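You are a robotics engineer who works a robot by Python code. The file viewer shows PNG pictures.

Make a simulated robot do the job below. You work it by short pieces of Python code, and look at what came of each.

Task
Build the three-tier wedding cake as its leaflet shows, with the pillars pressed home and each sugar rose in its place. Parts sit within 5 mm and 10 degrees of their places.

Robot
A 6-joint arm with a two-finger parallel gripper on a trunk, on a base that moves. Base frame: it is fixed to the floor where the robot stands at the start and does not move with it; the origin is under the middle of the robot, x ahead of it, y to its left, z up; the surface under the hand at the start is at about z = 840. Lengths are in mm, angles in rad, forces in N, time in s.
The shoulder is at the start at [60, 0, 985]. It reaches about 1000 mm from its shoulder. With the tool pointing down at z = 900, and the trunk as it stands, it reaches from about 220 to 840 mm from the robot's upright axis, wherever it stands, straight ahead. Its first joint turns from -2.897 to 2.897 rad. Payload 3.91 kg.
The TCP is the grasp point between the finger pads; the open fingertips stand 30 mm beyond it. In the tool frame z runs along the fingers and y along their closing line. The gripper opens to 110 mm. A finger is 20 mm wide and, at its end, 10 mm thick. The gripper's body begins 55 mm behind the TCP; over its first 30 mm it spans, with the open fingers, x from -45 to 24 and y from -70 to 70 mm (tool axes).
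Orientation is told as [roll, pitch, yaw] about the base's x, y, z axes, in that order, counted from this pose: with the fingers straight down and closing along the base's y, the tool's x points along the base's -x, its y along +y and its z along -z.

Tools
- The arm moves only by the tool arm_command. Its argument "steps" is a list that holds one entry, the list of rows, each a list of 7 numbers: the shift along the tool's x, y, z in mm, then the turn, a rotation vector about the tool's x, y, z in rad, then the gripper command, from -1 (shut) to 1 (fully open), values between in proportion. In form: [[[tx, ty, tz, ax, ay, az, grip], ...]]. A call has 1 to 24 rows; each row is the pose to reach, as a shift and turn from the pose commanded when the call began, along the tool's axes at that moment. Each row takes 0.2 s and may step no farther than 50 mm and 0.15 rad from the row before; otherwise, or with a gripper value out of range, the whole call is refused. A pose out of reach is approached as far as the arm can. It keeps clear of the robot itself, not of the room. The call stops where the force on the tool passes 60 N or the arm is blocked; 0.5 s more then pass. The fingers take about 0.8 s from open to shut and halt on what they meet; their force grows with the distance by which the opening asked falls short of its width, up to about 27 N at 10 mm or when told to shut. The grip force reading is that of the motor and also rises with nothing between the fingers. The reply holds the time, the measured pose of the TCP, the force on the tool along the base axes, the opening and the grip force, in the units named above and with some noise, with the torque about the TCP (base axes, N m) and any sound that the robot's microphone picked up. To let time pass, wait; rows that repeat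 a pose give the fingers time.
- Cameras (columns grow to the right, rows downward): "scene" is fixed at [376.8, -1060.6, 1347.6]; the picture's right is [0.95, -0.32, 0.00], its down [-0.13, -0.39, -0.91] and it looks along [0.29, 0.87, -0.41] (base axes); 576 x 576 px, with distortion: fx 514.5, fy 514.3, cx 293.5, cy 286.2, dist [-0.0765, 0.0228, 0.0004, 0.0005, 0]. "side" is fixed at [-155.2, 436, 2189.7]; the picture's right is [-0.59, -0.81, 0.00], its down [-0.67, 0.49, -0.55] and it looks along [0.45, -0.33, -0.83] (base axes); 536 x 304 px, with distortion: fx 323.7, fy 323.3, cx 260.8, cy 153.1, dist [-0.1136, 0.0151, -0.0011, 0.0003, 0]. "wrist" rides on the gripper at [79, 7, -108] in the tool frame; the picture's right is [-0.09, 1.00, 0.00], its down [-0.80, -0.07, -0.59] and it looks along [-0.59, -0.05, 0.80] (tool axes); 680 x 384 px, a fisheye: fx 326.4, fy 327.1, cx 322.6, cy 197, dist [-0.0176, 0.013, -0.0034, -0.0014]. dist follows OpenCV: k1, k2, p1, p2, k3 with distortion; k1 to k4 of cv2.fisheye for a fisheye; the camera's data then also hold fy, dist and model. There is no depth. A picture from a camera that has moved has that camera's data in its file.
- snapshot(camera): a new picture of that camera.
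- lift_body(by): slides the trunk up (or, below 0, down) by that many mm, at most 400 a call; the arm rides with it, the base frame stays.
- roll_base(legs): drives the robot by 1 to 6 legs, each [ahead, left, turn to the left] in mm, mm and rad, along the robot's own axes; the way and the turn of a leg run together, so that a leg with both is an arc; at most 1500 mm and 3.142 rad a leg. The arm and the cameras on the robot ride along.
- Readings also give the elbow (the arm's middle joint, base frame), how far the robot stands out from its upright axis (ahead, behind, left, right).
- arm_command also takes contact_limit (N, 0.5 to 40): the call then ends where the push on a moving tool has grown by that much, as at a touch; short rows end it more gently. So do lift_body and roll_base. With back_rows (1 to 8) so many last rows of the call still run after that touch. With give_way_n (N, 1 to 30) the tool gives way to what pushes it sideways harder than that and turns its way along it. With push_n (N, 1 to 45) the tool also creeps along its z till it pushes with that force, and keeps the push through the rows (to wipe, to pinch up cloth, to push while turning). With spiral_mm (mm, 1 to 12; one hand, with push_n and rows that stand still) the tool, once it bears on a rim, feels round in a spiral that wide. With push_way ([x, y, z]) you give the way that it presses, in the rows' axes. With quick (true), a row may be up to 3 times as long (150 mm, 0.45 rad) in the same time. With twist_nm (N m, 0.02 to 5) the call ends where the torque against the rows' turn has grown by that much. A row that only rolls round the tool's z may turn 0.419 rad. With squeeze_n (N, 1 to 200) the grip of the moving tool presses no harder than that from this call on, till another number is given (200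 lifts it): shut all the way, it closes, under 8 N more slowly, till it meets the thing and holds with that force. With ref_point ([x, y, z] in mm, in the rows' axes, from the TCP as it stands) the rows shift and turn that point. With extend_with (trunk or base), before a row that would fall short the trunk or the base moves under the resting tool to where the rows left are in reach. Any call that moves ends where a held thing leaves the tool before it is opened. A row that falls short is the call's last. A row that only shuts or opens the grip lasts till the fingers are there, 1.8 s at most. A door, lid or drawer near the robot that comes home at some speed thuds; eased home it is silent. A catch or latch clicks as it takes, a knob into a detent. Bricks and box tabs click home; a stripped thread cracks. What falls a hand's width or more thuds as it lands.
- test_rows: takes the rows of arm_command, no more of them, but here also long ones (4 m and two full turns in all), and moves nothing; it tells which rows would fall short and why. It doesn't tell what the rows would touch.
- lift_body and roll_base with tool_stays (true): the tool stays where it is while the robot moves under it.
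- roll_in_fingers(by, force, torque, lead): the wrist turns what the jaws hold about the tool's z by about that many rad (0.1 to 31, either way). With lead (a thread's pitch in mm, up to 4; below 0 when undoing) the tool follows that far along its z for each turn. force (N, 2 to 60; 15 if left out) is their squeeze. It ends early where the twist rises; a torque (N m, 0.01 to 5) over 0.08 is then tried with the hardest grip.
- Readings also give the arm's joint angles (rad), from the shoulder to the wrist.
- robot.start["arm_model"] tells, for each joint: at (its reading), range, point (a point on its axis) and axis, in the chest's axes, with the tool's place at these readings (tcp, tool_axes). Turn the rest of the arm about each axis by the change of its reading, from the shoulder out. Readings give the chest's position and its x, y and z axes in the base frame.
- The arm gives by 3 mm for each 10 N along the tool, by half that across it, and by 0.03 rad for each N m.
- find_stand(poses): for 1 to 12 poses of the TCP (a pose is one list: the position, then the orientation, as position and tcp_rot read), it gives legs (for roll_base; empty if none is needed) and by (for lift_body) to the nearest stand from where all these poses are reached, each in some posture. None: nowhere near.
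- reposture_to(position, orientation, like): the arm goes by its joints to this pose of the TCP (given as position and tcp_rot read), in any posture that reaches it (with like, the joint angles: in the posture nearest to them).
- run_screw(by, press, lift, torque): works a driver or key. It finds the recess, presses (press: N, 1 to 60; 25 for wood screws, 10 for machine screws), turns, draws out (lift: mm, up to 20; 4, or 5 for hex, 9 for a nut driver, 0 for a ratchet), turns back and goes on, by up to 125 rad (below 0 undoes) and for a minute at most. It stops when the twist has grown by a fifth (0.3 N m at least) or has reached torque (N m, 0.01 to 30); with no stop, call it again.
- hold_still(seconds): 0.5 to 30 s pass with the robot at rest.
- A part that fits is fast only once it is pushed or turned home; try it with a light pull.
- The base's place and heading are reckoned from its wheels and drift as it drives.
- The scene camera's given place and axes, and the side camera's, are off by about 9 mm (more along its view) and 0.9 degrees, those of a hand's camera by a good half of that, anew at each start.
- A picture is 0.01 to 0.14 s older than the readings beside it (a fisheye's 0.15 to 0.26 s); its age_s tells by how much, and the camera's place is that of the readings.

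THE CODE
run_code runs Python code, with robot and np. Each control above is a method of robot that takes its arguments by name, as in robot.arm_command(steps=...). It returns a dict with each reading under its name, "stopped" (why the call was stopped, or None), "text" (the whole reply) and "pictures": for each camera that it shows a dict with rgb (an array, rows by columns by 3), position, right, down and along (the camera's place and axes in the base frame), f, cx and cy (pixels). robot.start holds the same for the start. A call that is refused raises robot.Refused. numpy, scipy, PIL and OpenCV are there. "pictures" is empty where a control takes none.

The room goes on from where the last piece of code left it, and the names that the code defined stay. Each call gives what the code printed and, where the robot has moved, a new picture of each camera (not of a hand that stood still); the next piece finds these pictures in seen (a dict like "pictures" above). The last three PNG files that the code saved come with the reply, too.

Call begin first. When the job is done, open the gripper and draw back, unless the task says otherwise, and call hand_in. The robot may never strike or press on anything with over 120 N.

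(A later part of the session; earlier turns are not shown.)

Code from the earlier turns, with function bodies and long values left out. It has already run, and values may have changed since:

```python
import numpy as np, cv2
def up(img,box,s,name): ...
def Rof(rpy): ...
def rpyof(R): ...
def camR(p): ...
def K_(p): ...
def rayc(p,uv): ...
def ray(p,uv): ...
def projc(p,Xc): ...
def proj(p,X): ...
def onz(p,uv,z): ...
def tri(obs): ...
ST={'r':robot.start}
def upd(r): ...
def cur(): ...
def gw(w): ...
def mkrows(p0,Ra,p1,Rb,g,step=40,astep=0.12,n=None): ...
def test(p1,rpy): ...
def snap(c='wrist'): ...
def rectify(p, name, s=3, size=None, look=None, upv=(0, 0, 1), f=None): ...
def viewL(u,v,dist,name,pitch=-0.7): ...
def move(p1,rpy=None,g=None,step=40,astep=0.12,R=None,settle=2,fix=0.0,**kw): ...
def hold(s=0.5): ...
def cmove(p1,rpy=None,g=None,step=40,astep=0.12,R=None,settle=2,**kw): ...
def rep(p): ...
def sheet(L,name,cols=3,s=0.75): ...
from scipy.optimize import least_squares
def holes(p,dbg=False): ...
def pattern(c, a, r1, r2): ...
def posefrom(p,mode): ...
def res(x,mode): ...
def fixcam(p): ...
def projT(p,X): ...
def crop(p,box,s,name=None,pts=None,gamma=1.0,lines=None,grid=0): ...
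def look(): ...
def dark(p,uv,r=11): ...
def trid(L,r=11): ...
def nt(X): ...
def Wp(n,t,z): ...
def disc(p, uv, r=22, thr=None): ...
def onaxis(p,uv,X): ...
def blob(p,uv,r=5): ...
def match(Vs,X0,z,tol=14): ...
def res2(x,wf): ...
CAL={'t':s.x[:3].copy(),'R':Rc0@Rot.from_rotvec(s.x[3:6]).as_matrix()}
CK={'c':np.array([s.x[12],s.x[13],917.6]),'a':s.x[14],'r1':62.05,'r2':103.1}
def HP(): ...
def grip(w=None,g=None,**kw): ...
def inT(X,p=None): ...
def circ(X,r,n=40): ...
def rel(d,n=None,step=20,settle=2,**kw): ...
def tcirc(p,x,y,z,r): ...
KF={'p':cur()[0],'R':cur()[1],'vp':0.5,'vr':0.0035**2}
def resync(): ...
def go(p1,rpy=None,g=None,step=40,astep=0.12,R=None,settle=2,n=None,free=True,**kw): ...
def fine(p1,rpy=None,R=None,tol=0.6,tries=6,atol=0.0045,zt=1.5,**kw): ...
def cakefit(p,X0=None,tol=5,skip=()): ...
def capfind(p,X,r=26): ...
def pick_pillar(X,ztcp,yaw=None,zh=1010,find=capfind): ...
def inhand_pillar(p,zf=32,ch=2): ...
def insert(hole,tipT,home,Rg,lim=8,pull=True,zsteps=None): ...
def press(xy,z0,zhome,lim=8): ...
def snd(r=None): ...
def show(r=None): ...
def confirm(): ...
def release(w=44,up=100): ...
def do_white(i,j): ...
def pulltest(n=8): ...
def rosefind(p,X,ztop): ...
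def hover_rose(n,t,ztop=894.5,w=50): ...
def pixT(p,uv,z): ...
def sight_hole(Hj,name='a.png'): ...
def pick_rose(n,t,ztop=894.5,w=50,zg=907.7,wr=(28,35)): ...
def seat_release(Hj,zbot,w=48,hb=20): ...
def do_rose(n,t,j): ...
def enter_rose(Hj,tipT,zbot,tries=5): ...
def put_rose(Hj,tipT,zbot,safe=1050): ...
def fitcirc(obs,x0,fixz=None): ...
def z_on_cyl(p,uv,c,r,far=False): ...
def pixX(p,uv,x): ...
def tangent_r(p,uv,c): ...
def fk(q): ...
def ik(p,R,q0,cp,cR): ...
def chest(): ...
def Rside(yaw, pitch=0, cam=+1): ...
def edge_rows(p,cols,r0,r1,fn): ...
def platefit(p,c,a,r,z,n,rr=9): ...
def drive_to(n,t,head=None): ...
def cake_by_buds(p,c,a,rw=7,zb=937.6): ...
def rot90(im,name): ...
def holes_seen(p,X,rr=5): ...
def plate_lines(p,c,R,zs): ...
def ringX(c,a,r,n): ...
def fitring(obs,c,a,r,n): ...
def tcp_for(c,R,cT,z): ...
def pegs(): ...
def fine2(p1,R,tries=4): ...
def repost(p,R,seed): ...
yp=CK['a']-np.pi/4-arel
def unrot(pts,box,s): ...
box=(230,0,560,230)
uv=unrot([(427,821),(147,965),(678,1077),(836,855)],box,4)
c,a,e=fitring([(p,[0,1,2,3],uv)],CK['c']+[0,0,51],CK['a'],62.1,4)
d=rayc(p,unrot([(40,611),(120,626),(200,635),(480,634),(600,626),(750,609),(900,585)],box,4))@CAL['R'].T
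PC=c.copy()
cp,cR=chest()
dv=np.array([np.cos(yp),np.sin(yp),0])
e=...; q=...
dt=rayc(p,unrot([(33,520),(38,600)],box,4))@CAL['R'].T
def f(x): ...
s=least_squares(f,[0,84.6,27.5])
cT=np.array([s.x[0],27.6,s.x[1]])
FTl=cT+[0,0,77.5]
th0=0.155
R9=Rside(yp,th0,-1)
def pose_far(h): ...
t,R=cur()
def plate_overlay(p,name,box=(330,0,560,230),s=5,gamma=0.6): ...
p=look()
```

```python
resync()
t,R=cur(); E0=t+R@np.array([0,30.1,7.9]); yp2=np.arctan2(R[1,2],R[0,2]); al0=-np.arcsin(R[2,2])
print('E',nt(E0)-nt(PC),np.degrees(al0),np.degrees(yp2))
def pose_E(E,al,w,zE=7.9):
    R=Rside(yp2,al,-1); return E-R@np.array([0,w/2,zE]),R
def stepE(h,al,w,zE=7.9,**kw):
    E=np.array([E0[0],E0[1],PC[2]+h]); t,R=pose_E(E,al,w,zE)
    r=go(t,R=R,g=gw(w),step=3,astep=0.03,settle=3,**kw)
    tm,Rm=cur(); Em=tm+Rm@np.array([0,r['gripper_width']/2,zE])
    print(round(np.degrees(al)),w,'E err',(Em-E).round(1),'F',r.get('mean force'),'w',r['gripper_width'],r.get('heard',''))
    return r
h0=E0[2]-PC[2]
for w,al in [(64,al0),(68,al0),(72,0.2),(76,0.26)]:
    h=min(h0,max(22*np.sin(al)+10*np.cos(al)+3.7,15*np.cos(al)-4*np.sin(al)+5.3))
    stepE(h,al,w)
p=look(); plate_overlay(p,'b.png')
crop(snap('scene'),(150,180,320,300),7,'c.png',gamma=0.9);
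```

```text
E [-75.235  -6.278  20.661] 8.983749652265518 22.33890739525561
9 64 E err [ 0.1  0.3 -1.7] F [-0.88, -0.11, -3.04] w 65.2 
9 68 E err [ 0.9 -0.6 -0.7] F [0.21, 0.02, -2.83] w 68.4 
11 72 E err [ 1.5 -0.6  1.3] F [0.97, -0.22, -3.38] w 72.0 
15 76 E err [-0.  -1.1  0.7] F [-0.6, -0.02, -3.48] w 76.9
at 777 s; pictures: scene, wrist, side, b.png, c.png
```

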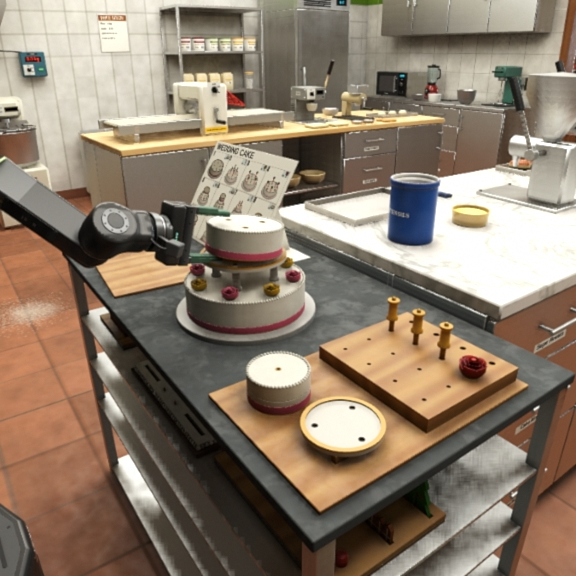

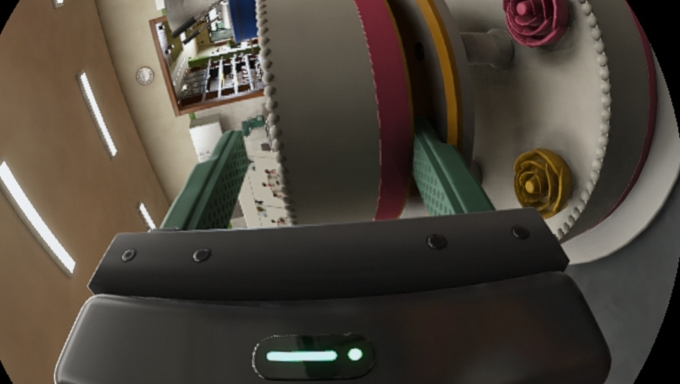

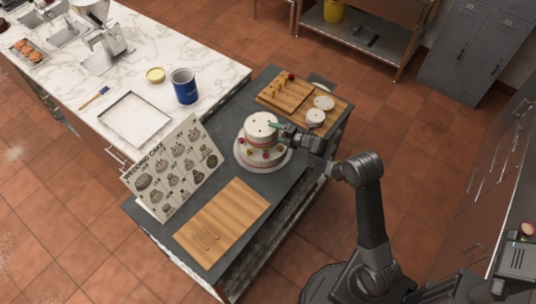

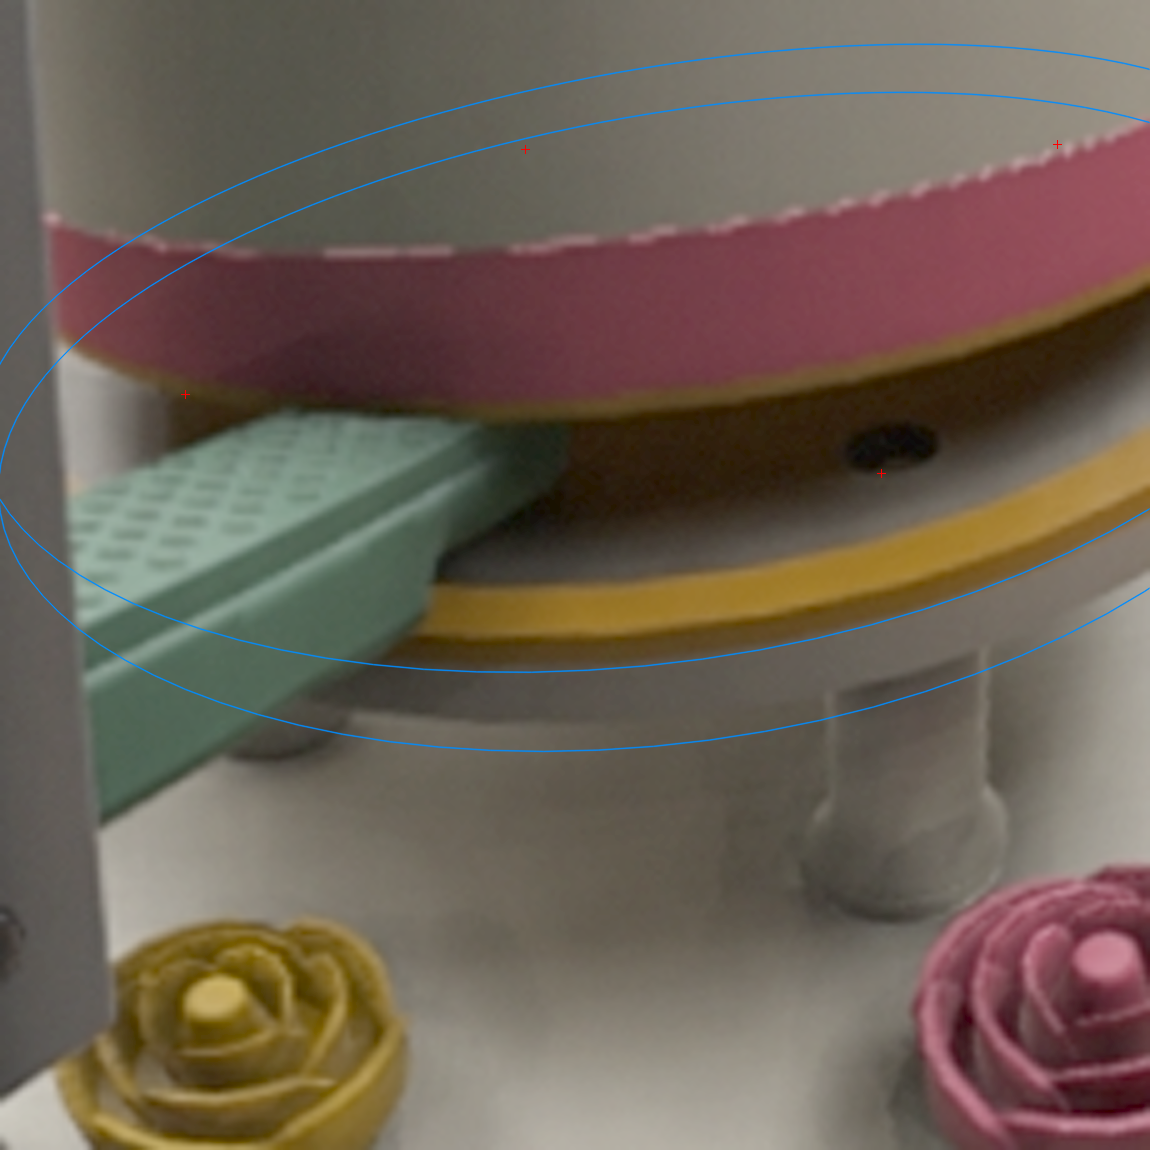

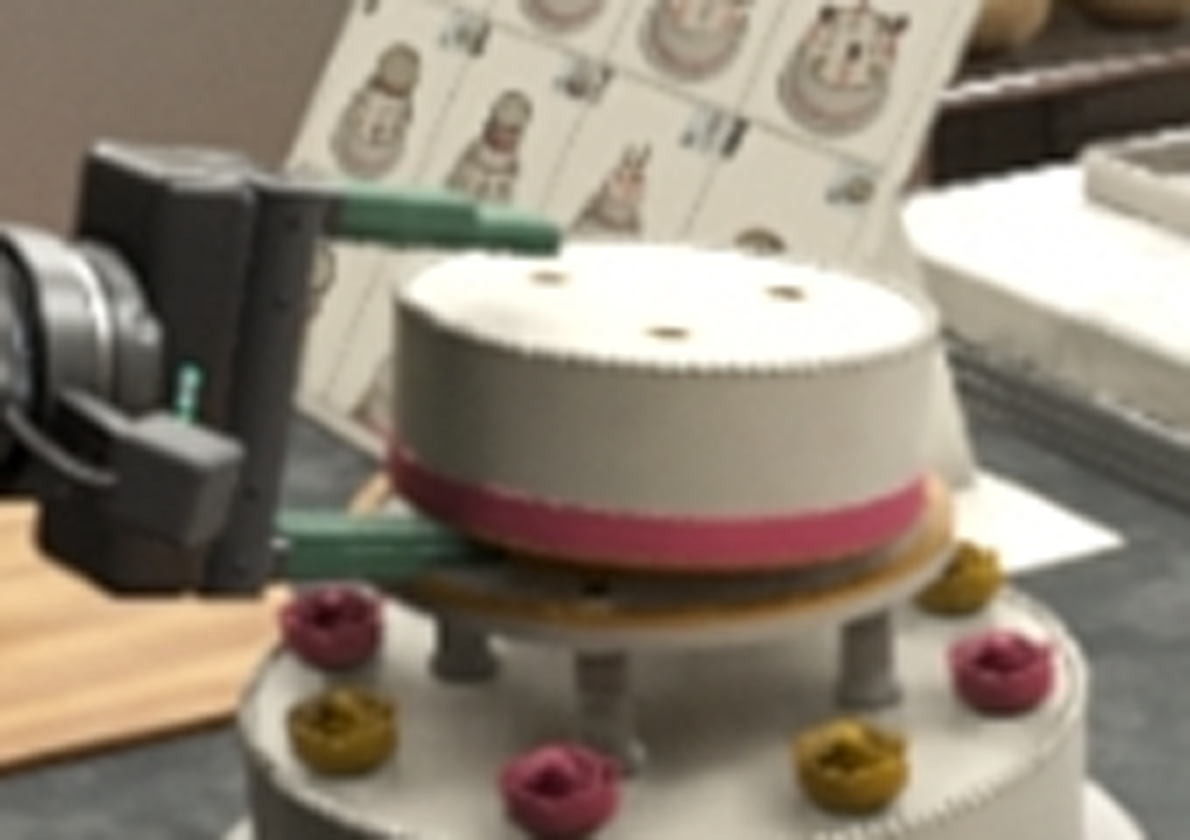

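```python
for w,al in [(80,0.35),(84,0.45),(88,0.55),(92,0.66),(96,0.785)]:
    h=22*np.sin(al)+10*np.cos(al)+3.7
    r=stepE(h,al,w)
    if r['stopped'] or r['mean force'][2]>2: break
print(ST['r']['joint angles'])
p=look(); rot90(crop(p,(330,0,600,230),5,gamma=0.6,lines=plate_lines(p,PC,87.5,[PC[2]+2.3,PC[2]-6.3])),'b.png')
crop(snap('scene'),(150,160,320,300),7,'c.png',gamma=0.9);
```

```text
20 80 E err [-0.7 -0.2  0.2] F [-0.34, 0.01, -3.22] w 80.1 
26 84 E err [-0.3  0.8  0.1] F [-0.75, -0.72, -2.93] w 84.9 
32 88 E err [0.  1.5 0.1] F [-0.54, -0.25, -2.96] w 88.3 
38 92 E err [-0.9 -1.2 -0.3] F [-0.64, -0.56, -3.03] w 93.1 
45 96 E err [-1.1 -0.8 -0.9] F [-3.22, -1.94, -2.14] w 96.4 
[0.576, 0.81, 0.0, 1.134, -2.388, -0.67, 0.442]
at 785 s; pictures: scene, wrist, side, b.png, c.png
```

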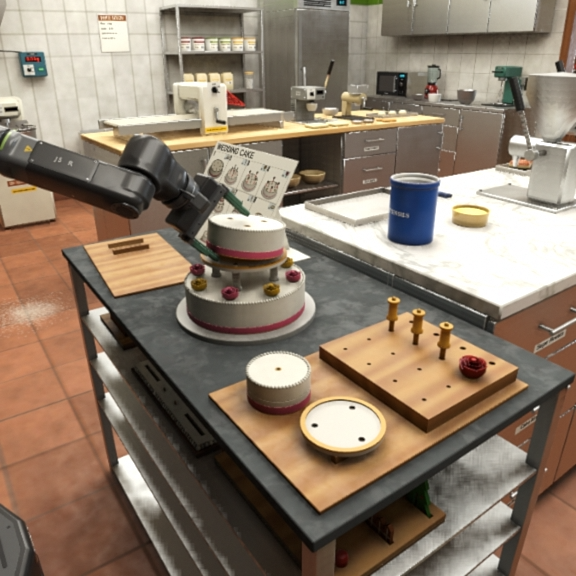

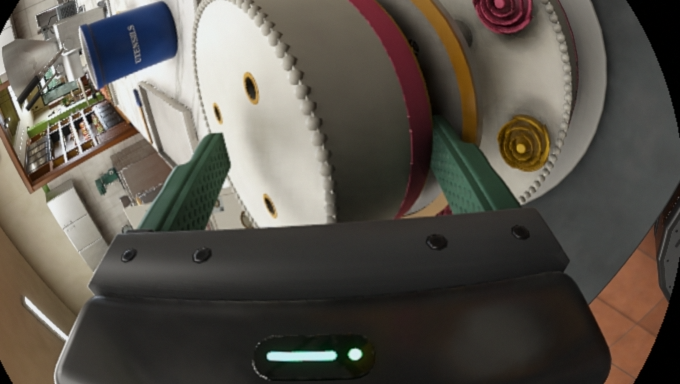

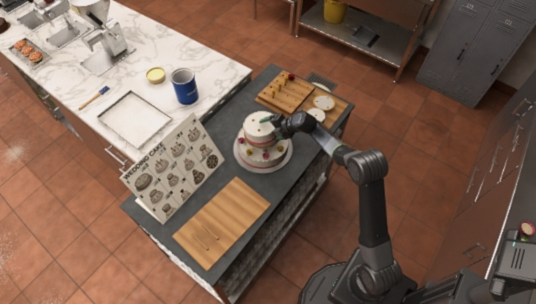

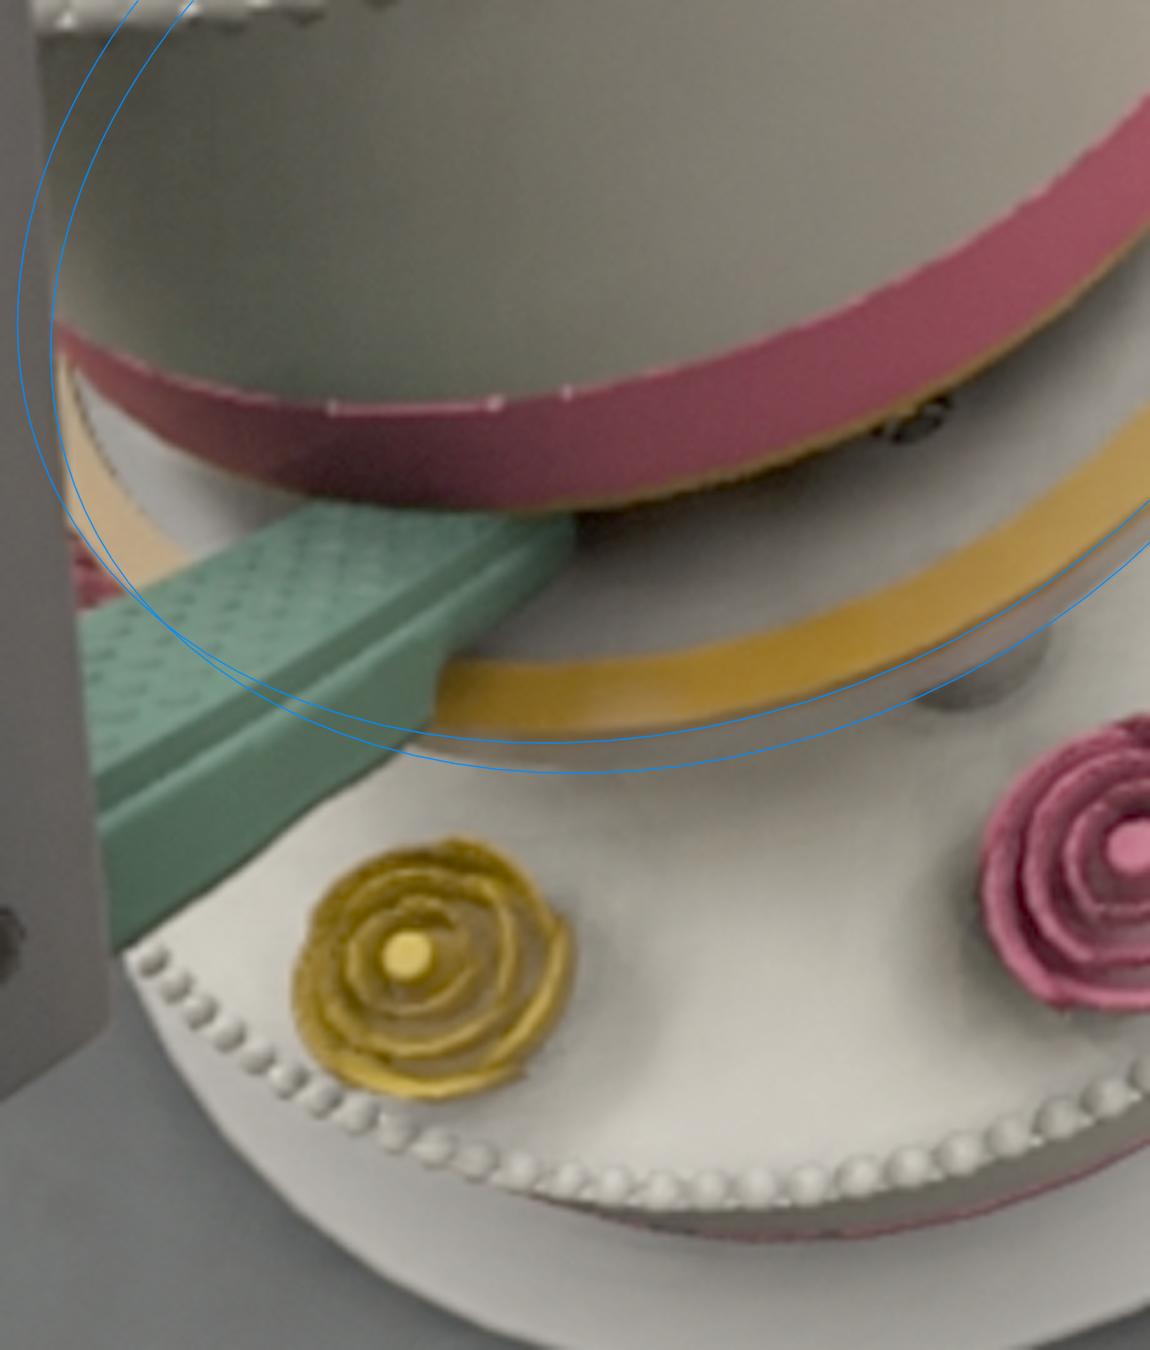

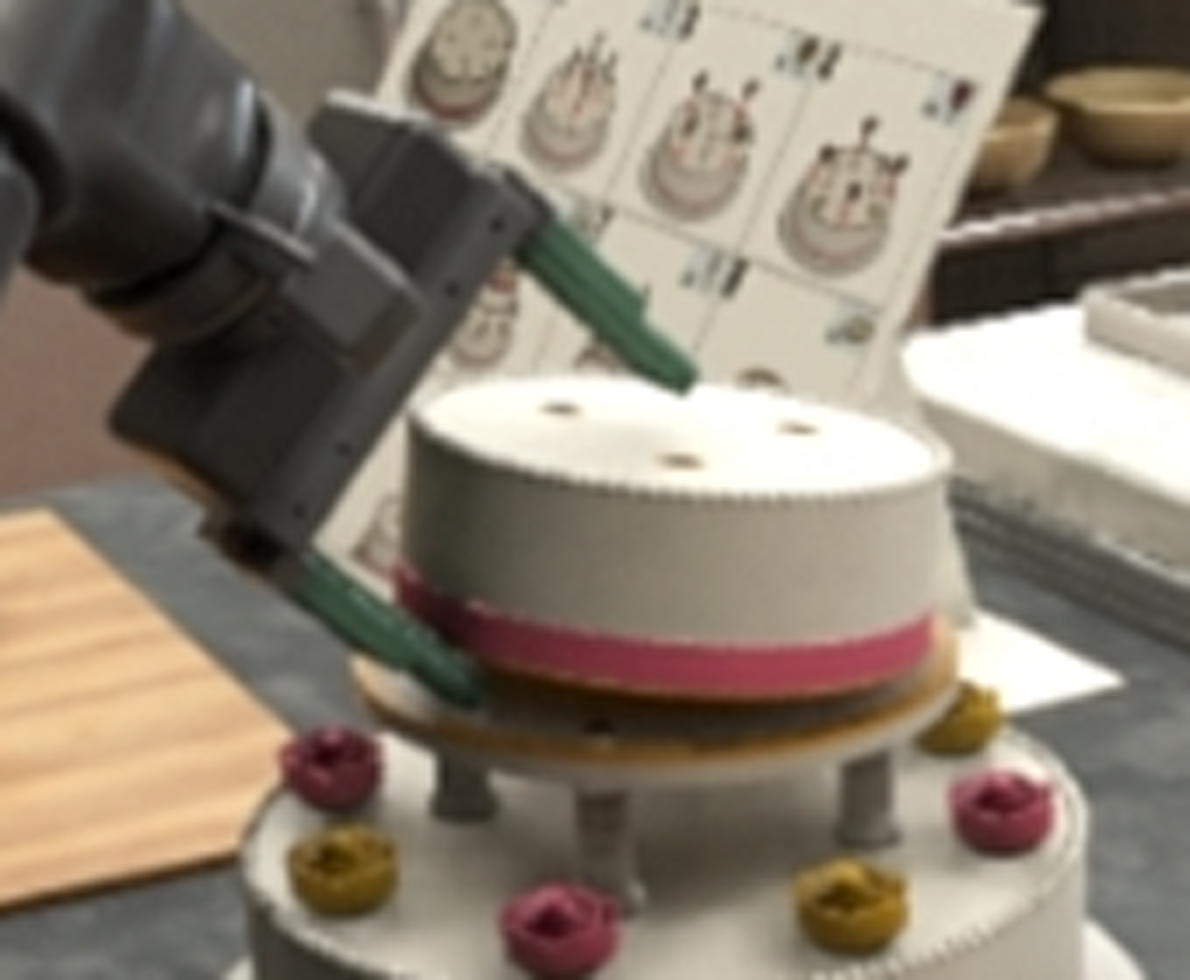

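```python
d2=np.array([np.cos(yp2),np.sin(yp2),0]); B=KF['p'].copy()
for dist,dz in [(6,0.3),(11,0.6),(15,0.8)]:
    r=go(B-dist*d2+[0,0,dz],step=0.8,free=False); print(dist,(cur()[0]-B).round(1),r.get('mean force'),r.get('heard',''))
p=look(); rot90(crop(p,(330,0,600,230),4,gamma=0.6),'a.png')
for dist,dz in [(19,0.8),(24,1.2),(34,3)]:
    r=go(B-dist*d2+[0,0,dz],step=0.8,free=False); print(dist,(cur()[0]-B).round(1),r.get('mean force'),r.get('heard',''))
p=look(); rot90(crop(p,(330,0,600,230),5,gamma=0.6),'b.png')
crop(snap('scene'),(150,160,320,300),7,'c.png',gamma=0.9);
```

```text
6 [-5.7 -2.2 -0.1] [-0.81, -0.38, -3.16] 
11 [-9.9 -4.7  1.6] [0.45, 0.51, -3.61] 
15 [-14.6  -4.2   2.7] [-0.17, -0.04, -0.14] 
19 [-16.9  -5.    1. ] [-0.13, 0.01, -0.36] 
24 [-22.5  -8.9   2.6] [-0.01, -0.08, 0.08] 
34 [-31.4 -13.1   3.6] [0.21, -0.21, -0.22]
at 799 s; pictures: scene, wrist, side, a.png, b.png, c.png
```

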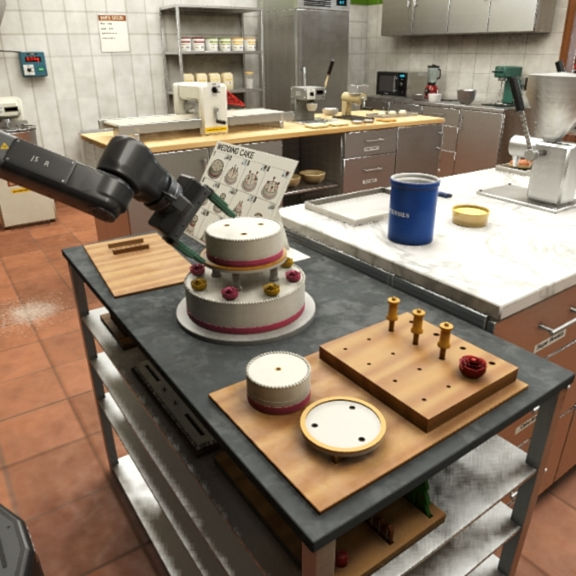

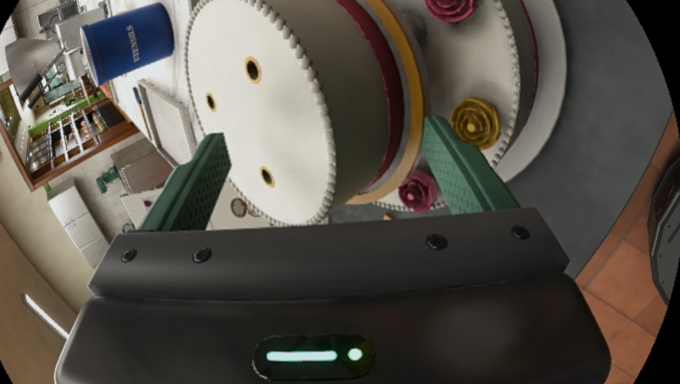

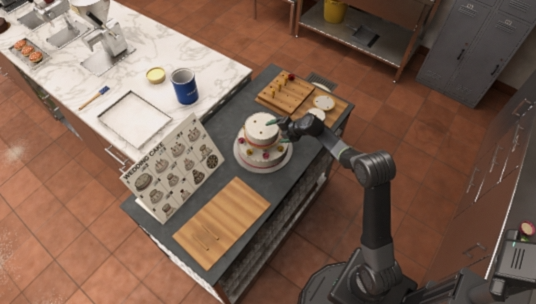

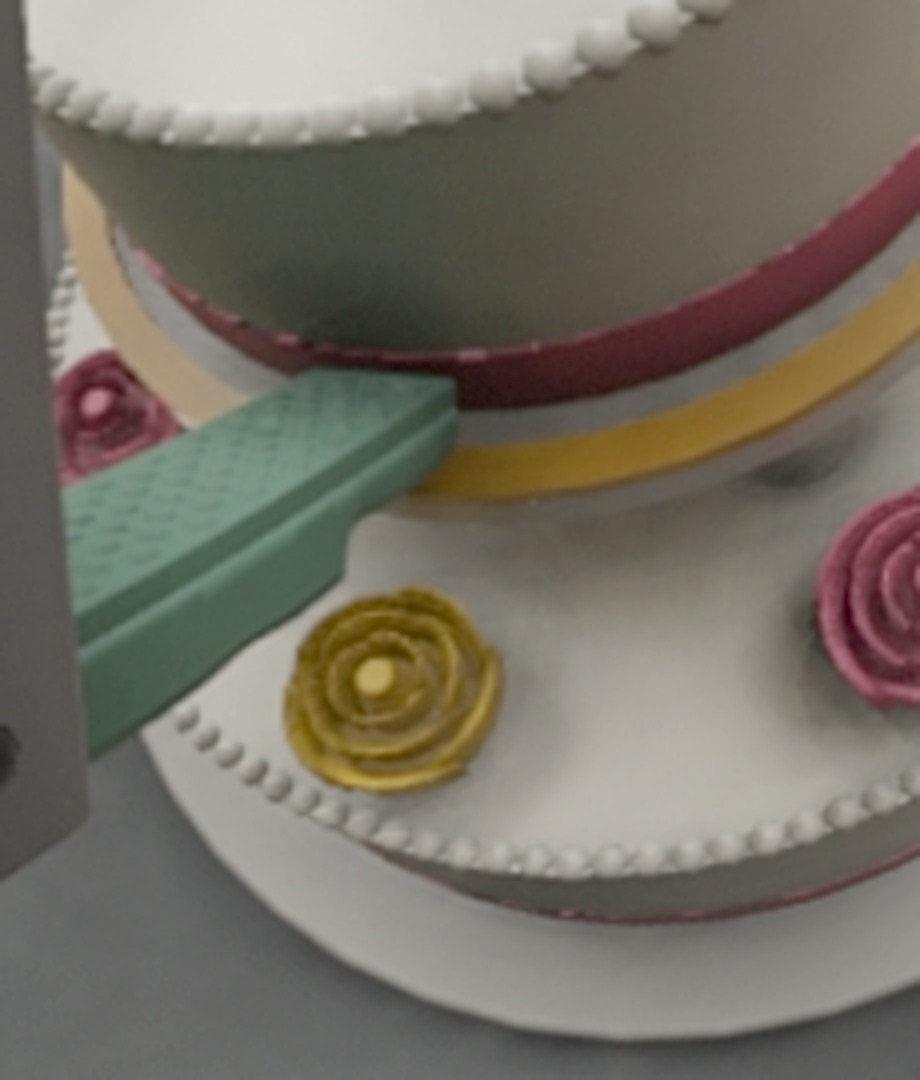

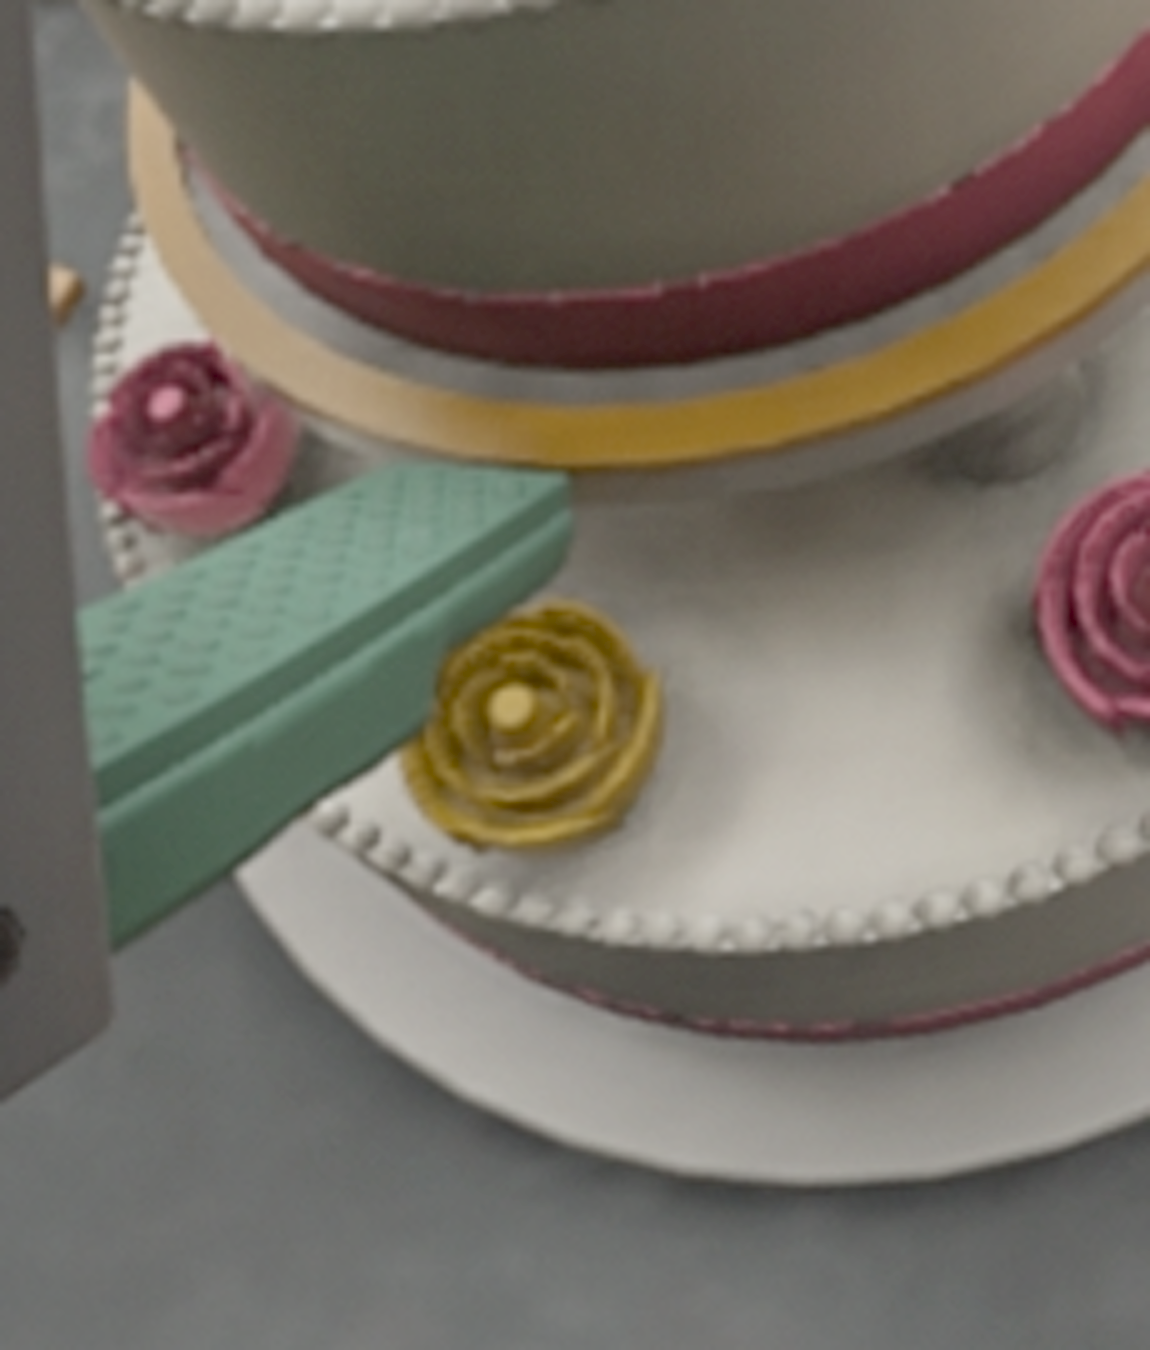

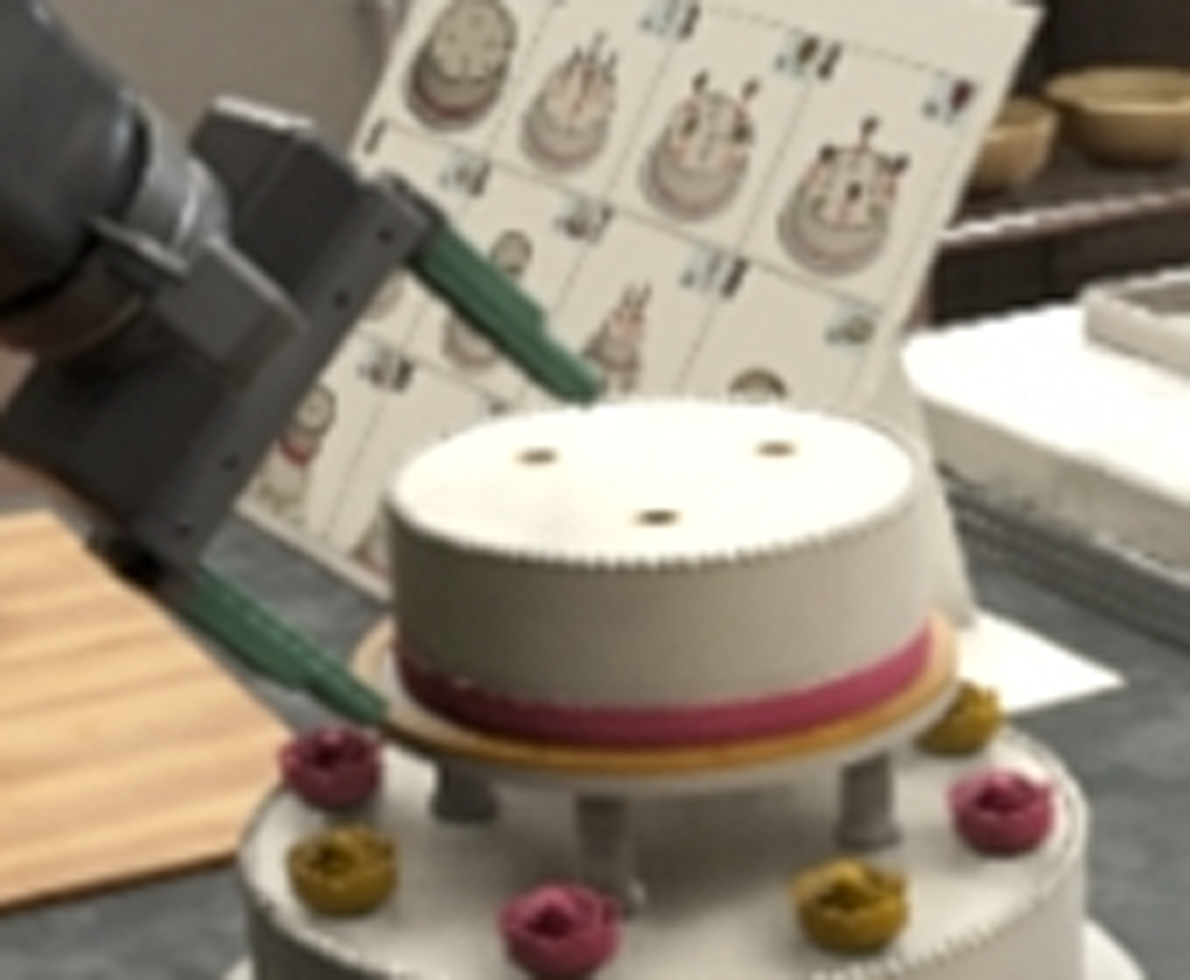

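```python
go(KF['p']-50*d2+[0,0,30],step=15)
go(Wp(340,-275,1060),R=Rside(yp2,0,-1),step=20,astep=0.06,g=gw(60))
go(Wp(355,-275,966),step=20); p=look(); show()
rot90(crop(p,(220,0,440,230),6,gamma=0.7),'a.png')
go(Wp(330,-250,1130),step=30)
```

```text
t 805.9 pos [419.0, -154.8, 964.6] rot [-1.573, 0.004, 1.961] F [0.4, -0.3, 0.3] T [0.01, 0.01, 0.04] w 60.2 gf 0.0
at 808 s; pictures: scene, wrist, side, a.png
```

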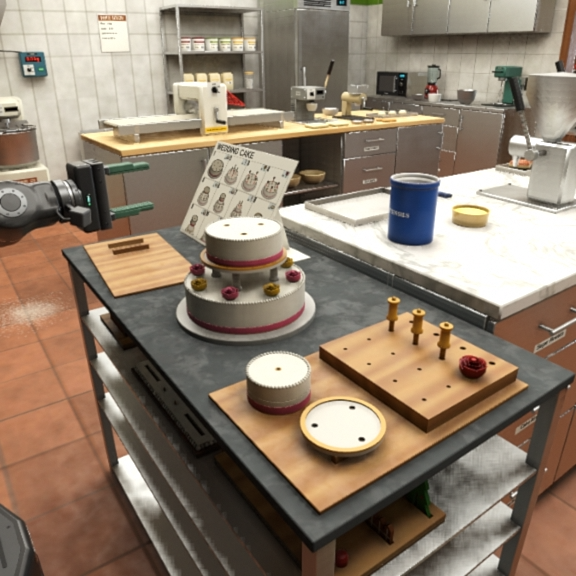

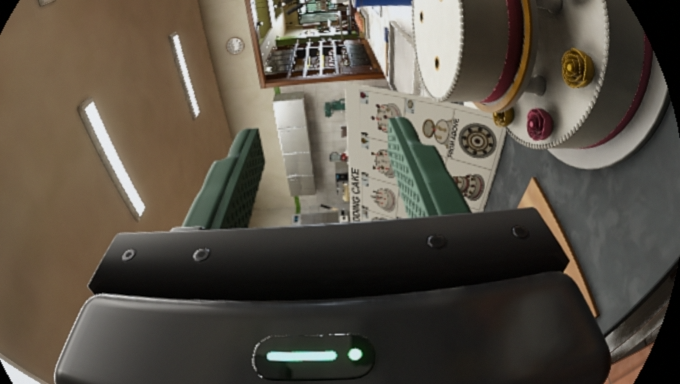

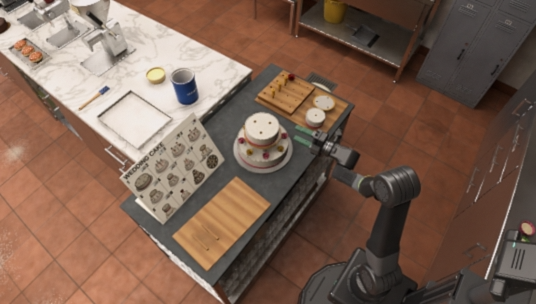

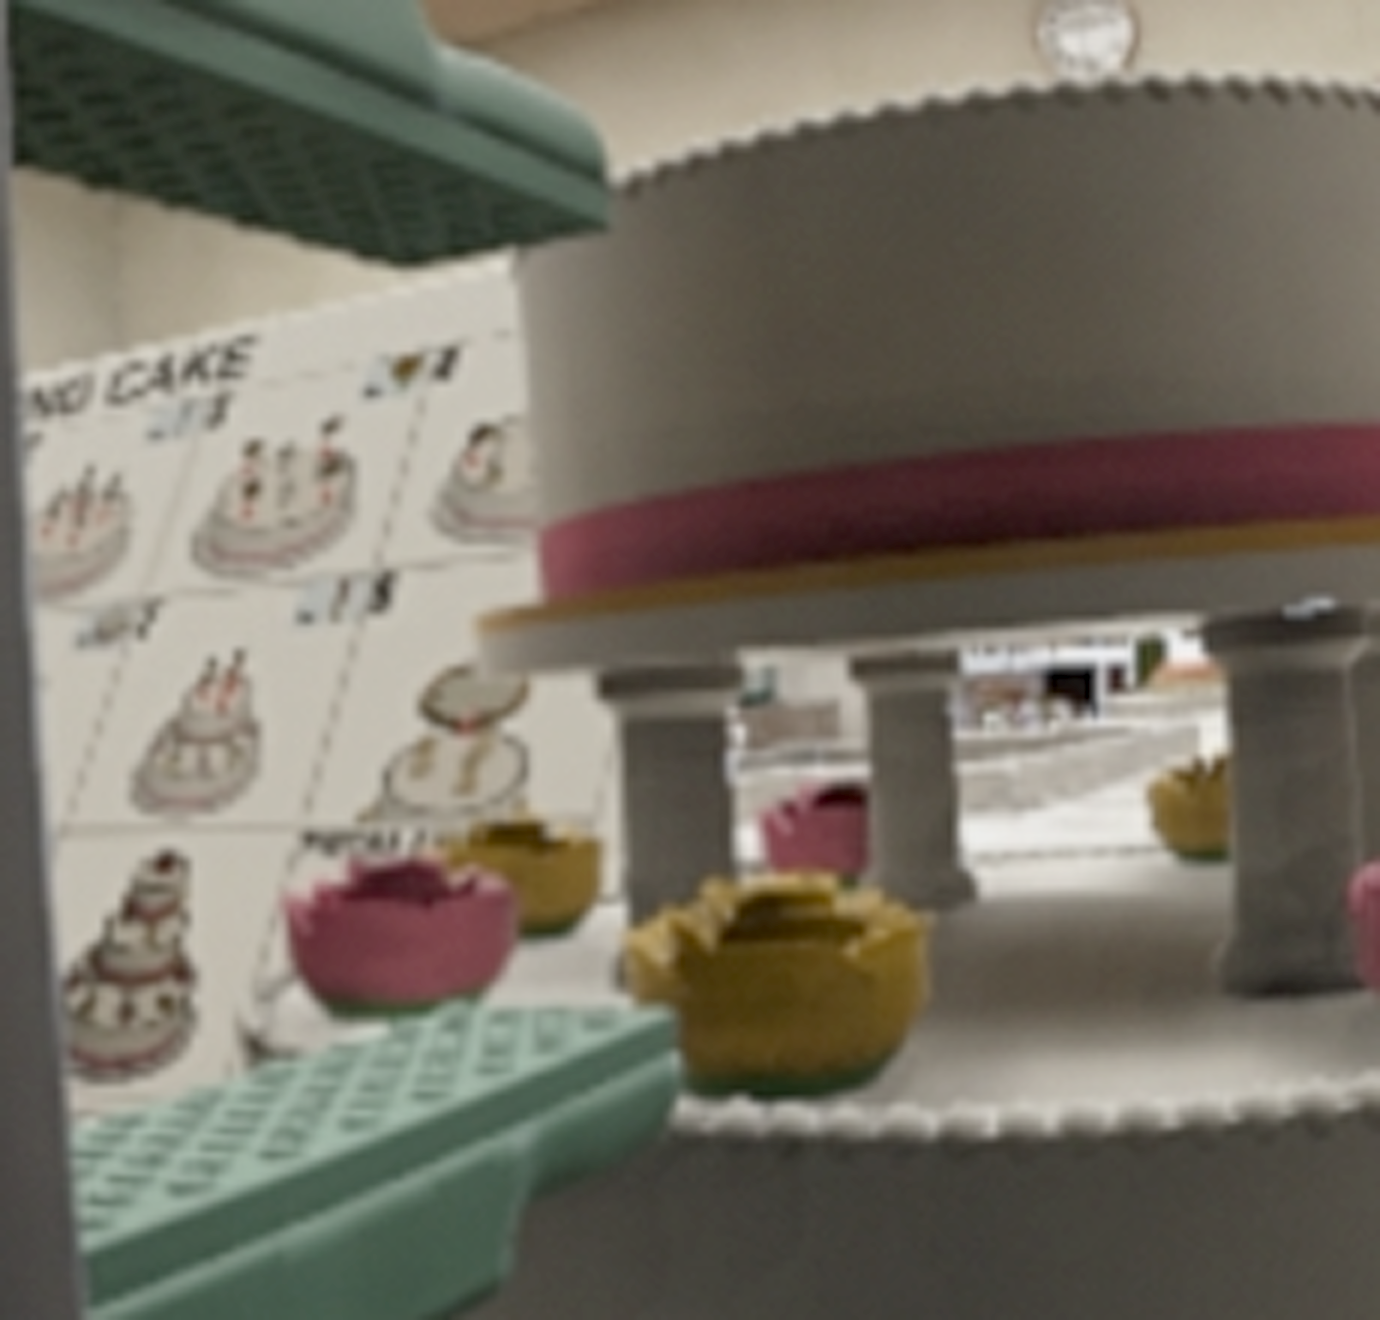

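```python
go(Wp(340,-290,1000),R=Rside(yp2,0,-1),step=30,g=gw(10))
go(Wp(380,-300,968.5),step=15); p=look(); show(); print(nt(p['position']))
rot90(crop(p,(290,0,390,130),11,gamma=0.7),'a.png')
go(Wp(385,-280,967.5),step=15); p2=look(); print(nt(p2['position']))
rot90(crop(p2,(290,0,390,130),11,gamma=0.7),'b.png')
go(Wp(340,-280,1000),step=20);go(Wp(330,-250,1130),step=30)
```

```text
t 811.1 pos [454.4, -172.3, 966.8] rot [-1.573, 0.002, 1.961] F [0.0, -0.6, -0.4] T [0.02, 0.03, -0.01] w 10.1 gf 0.1 
[ 278.355 -381.097  961.667]
[ 281.66  -361.174  960.567]
at 815 s; pictures: scene, wrist, side, a.png, b.png
```

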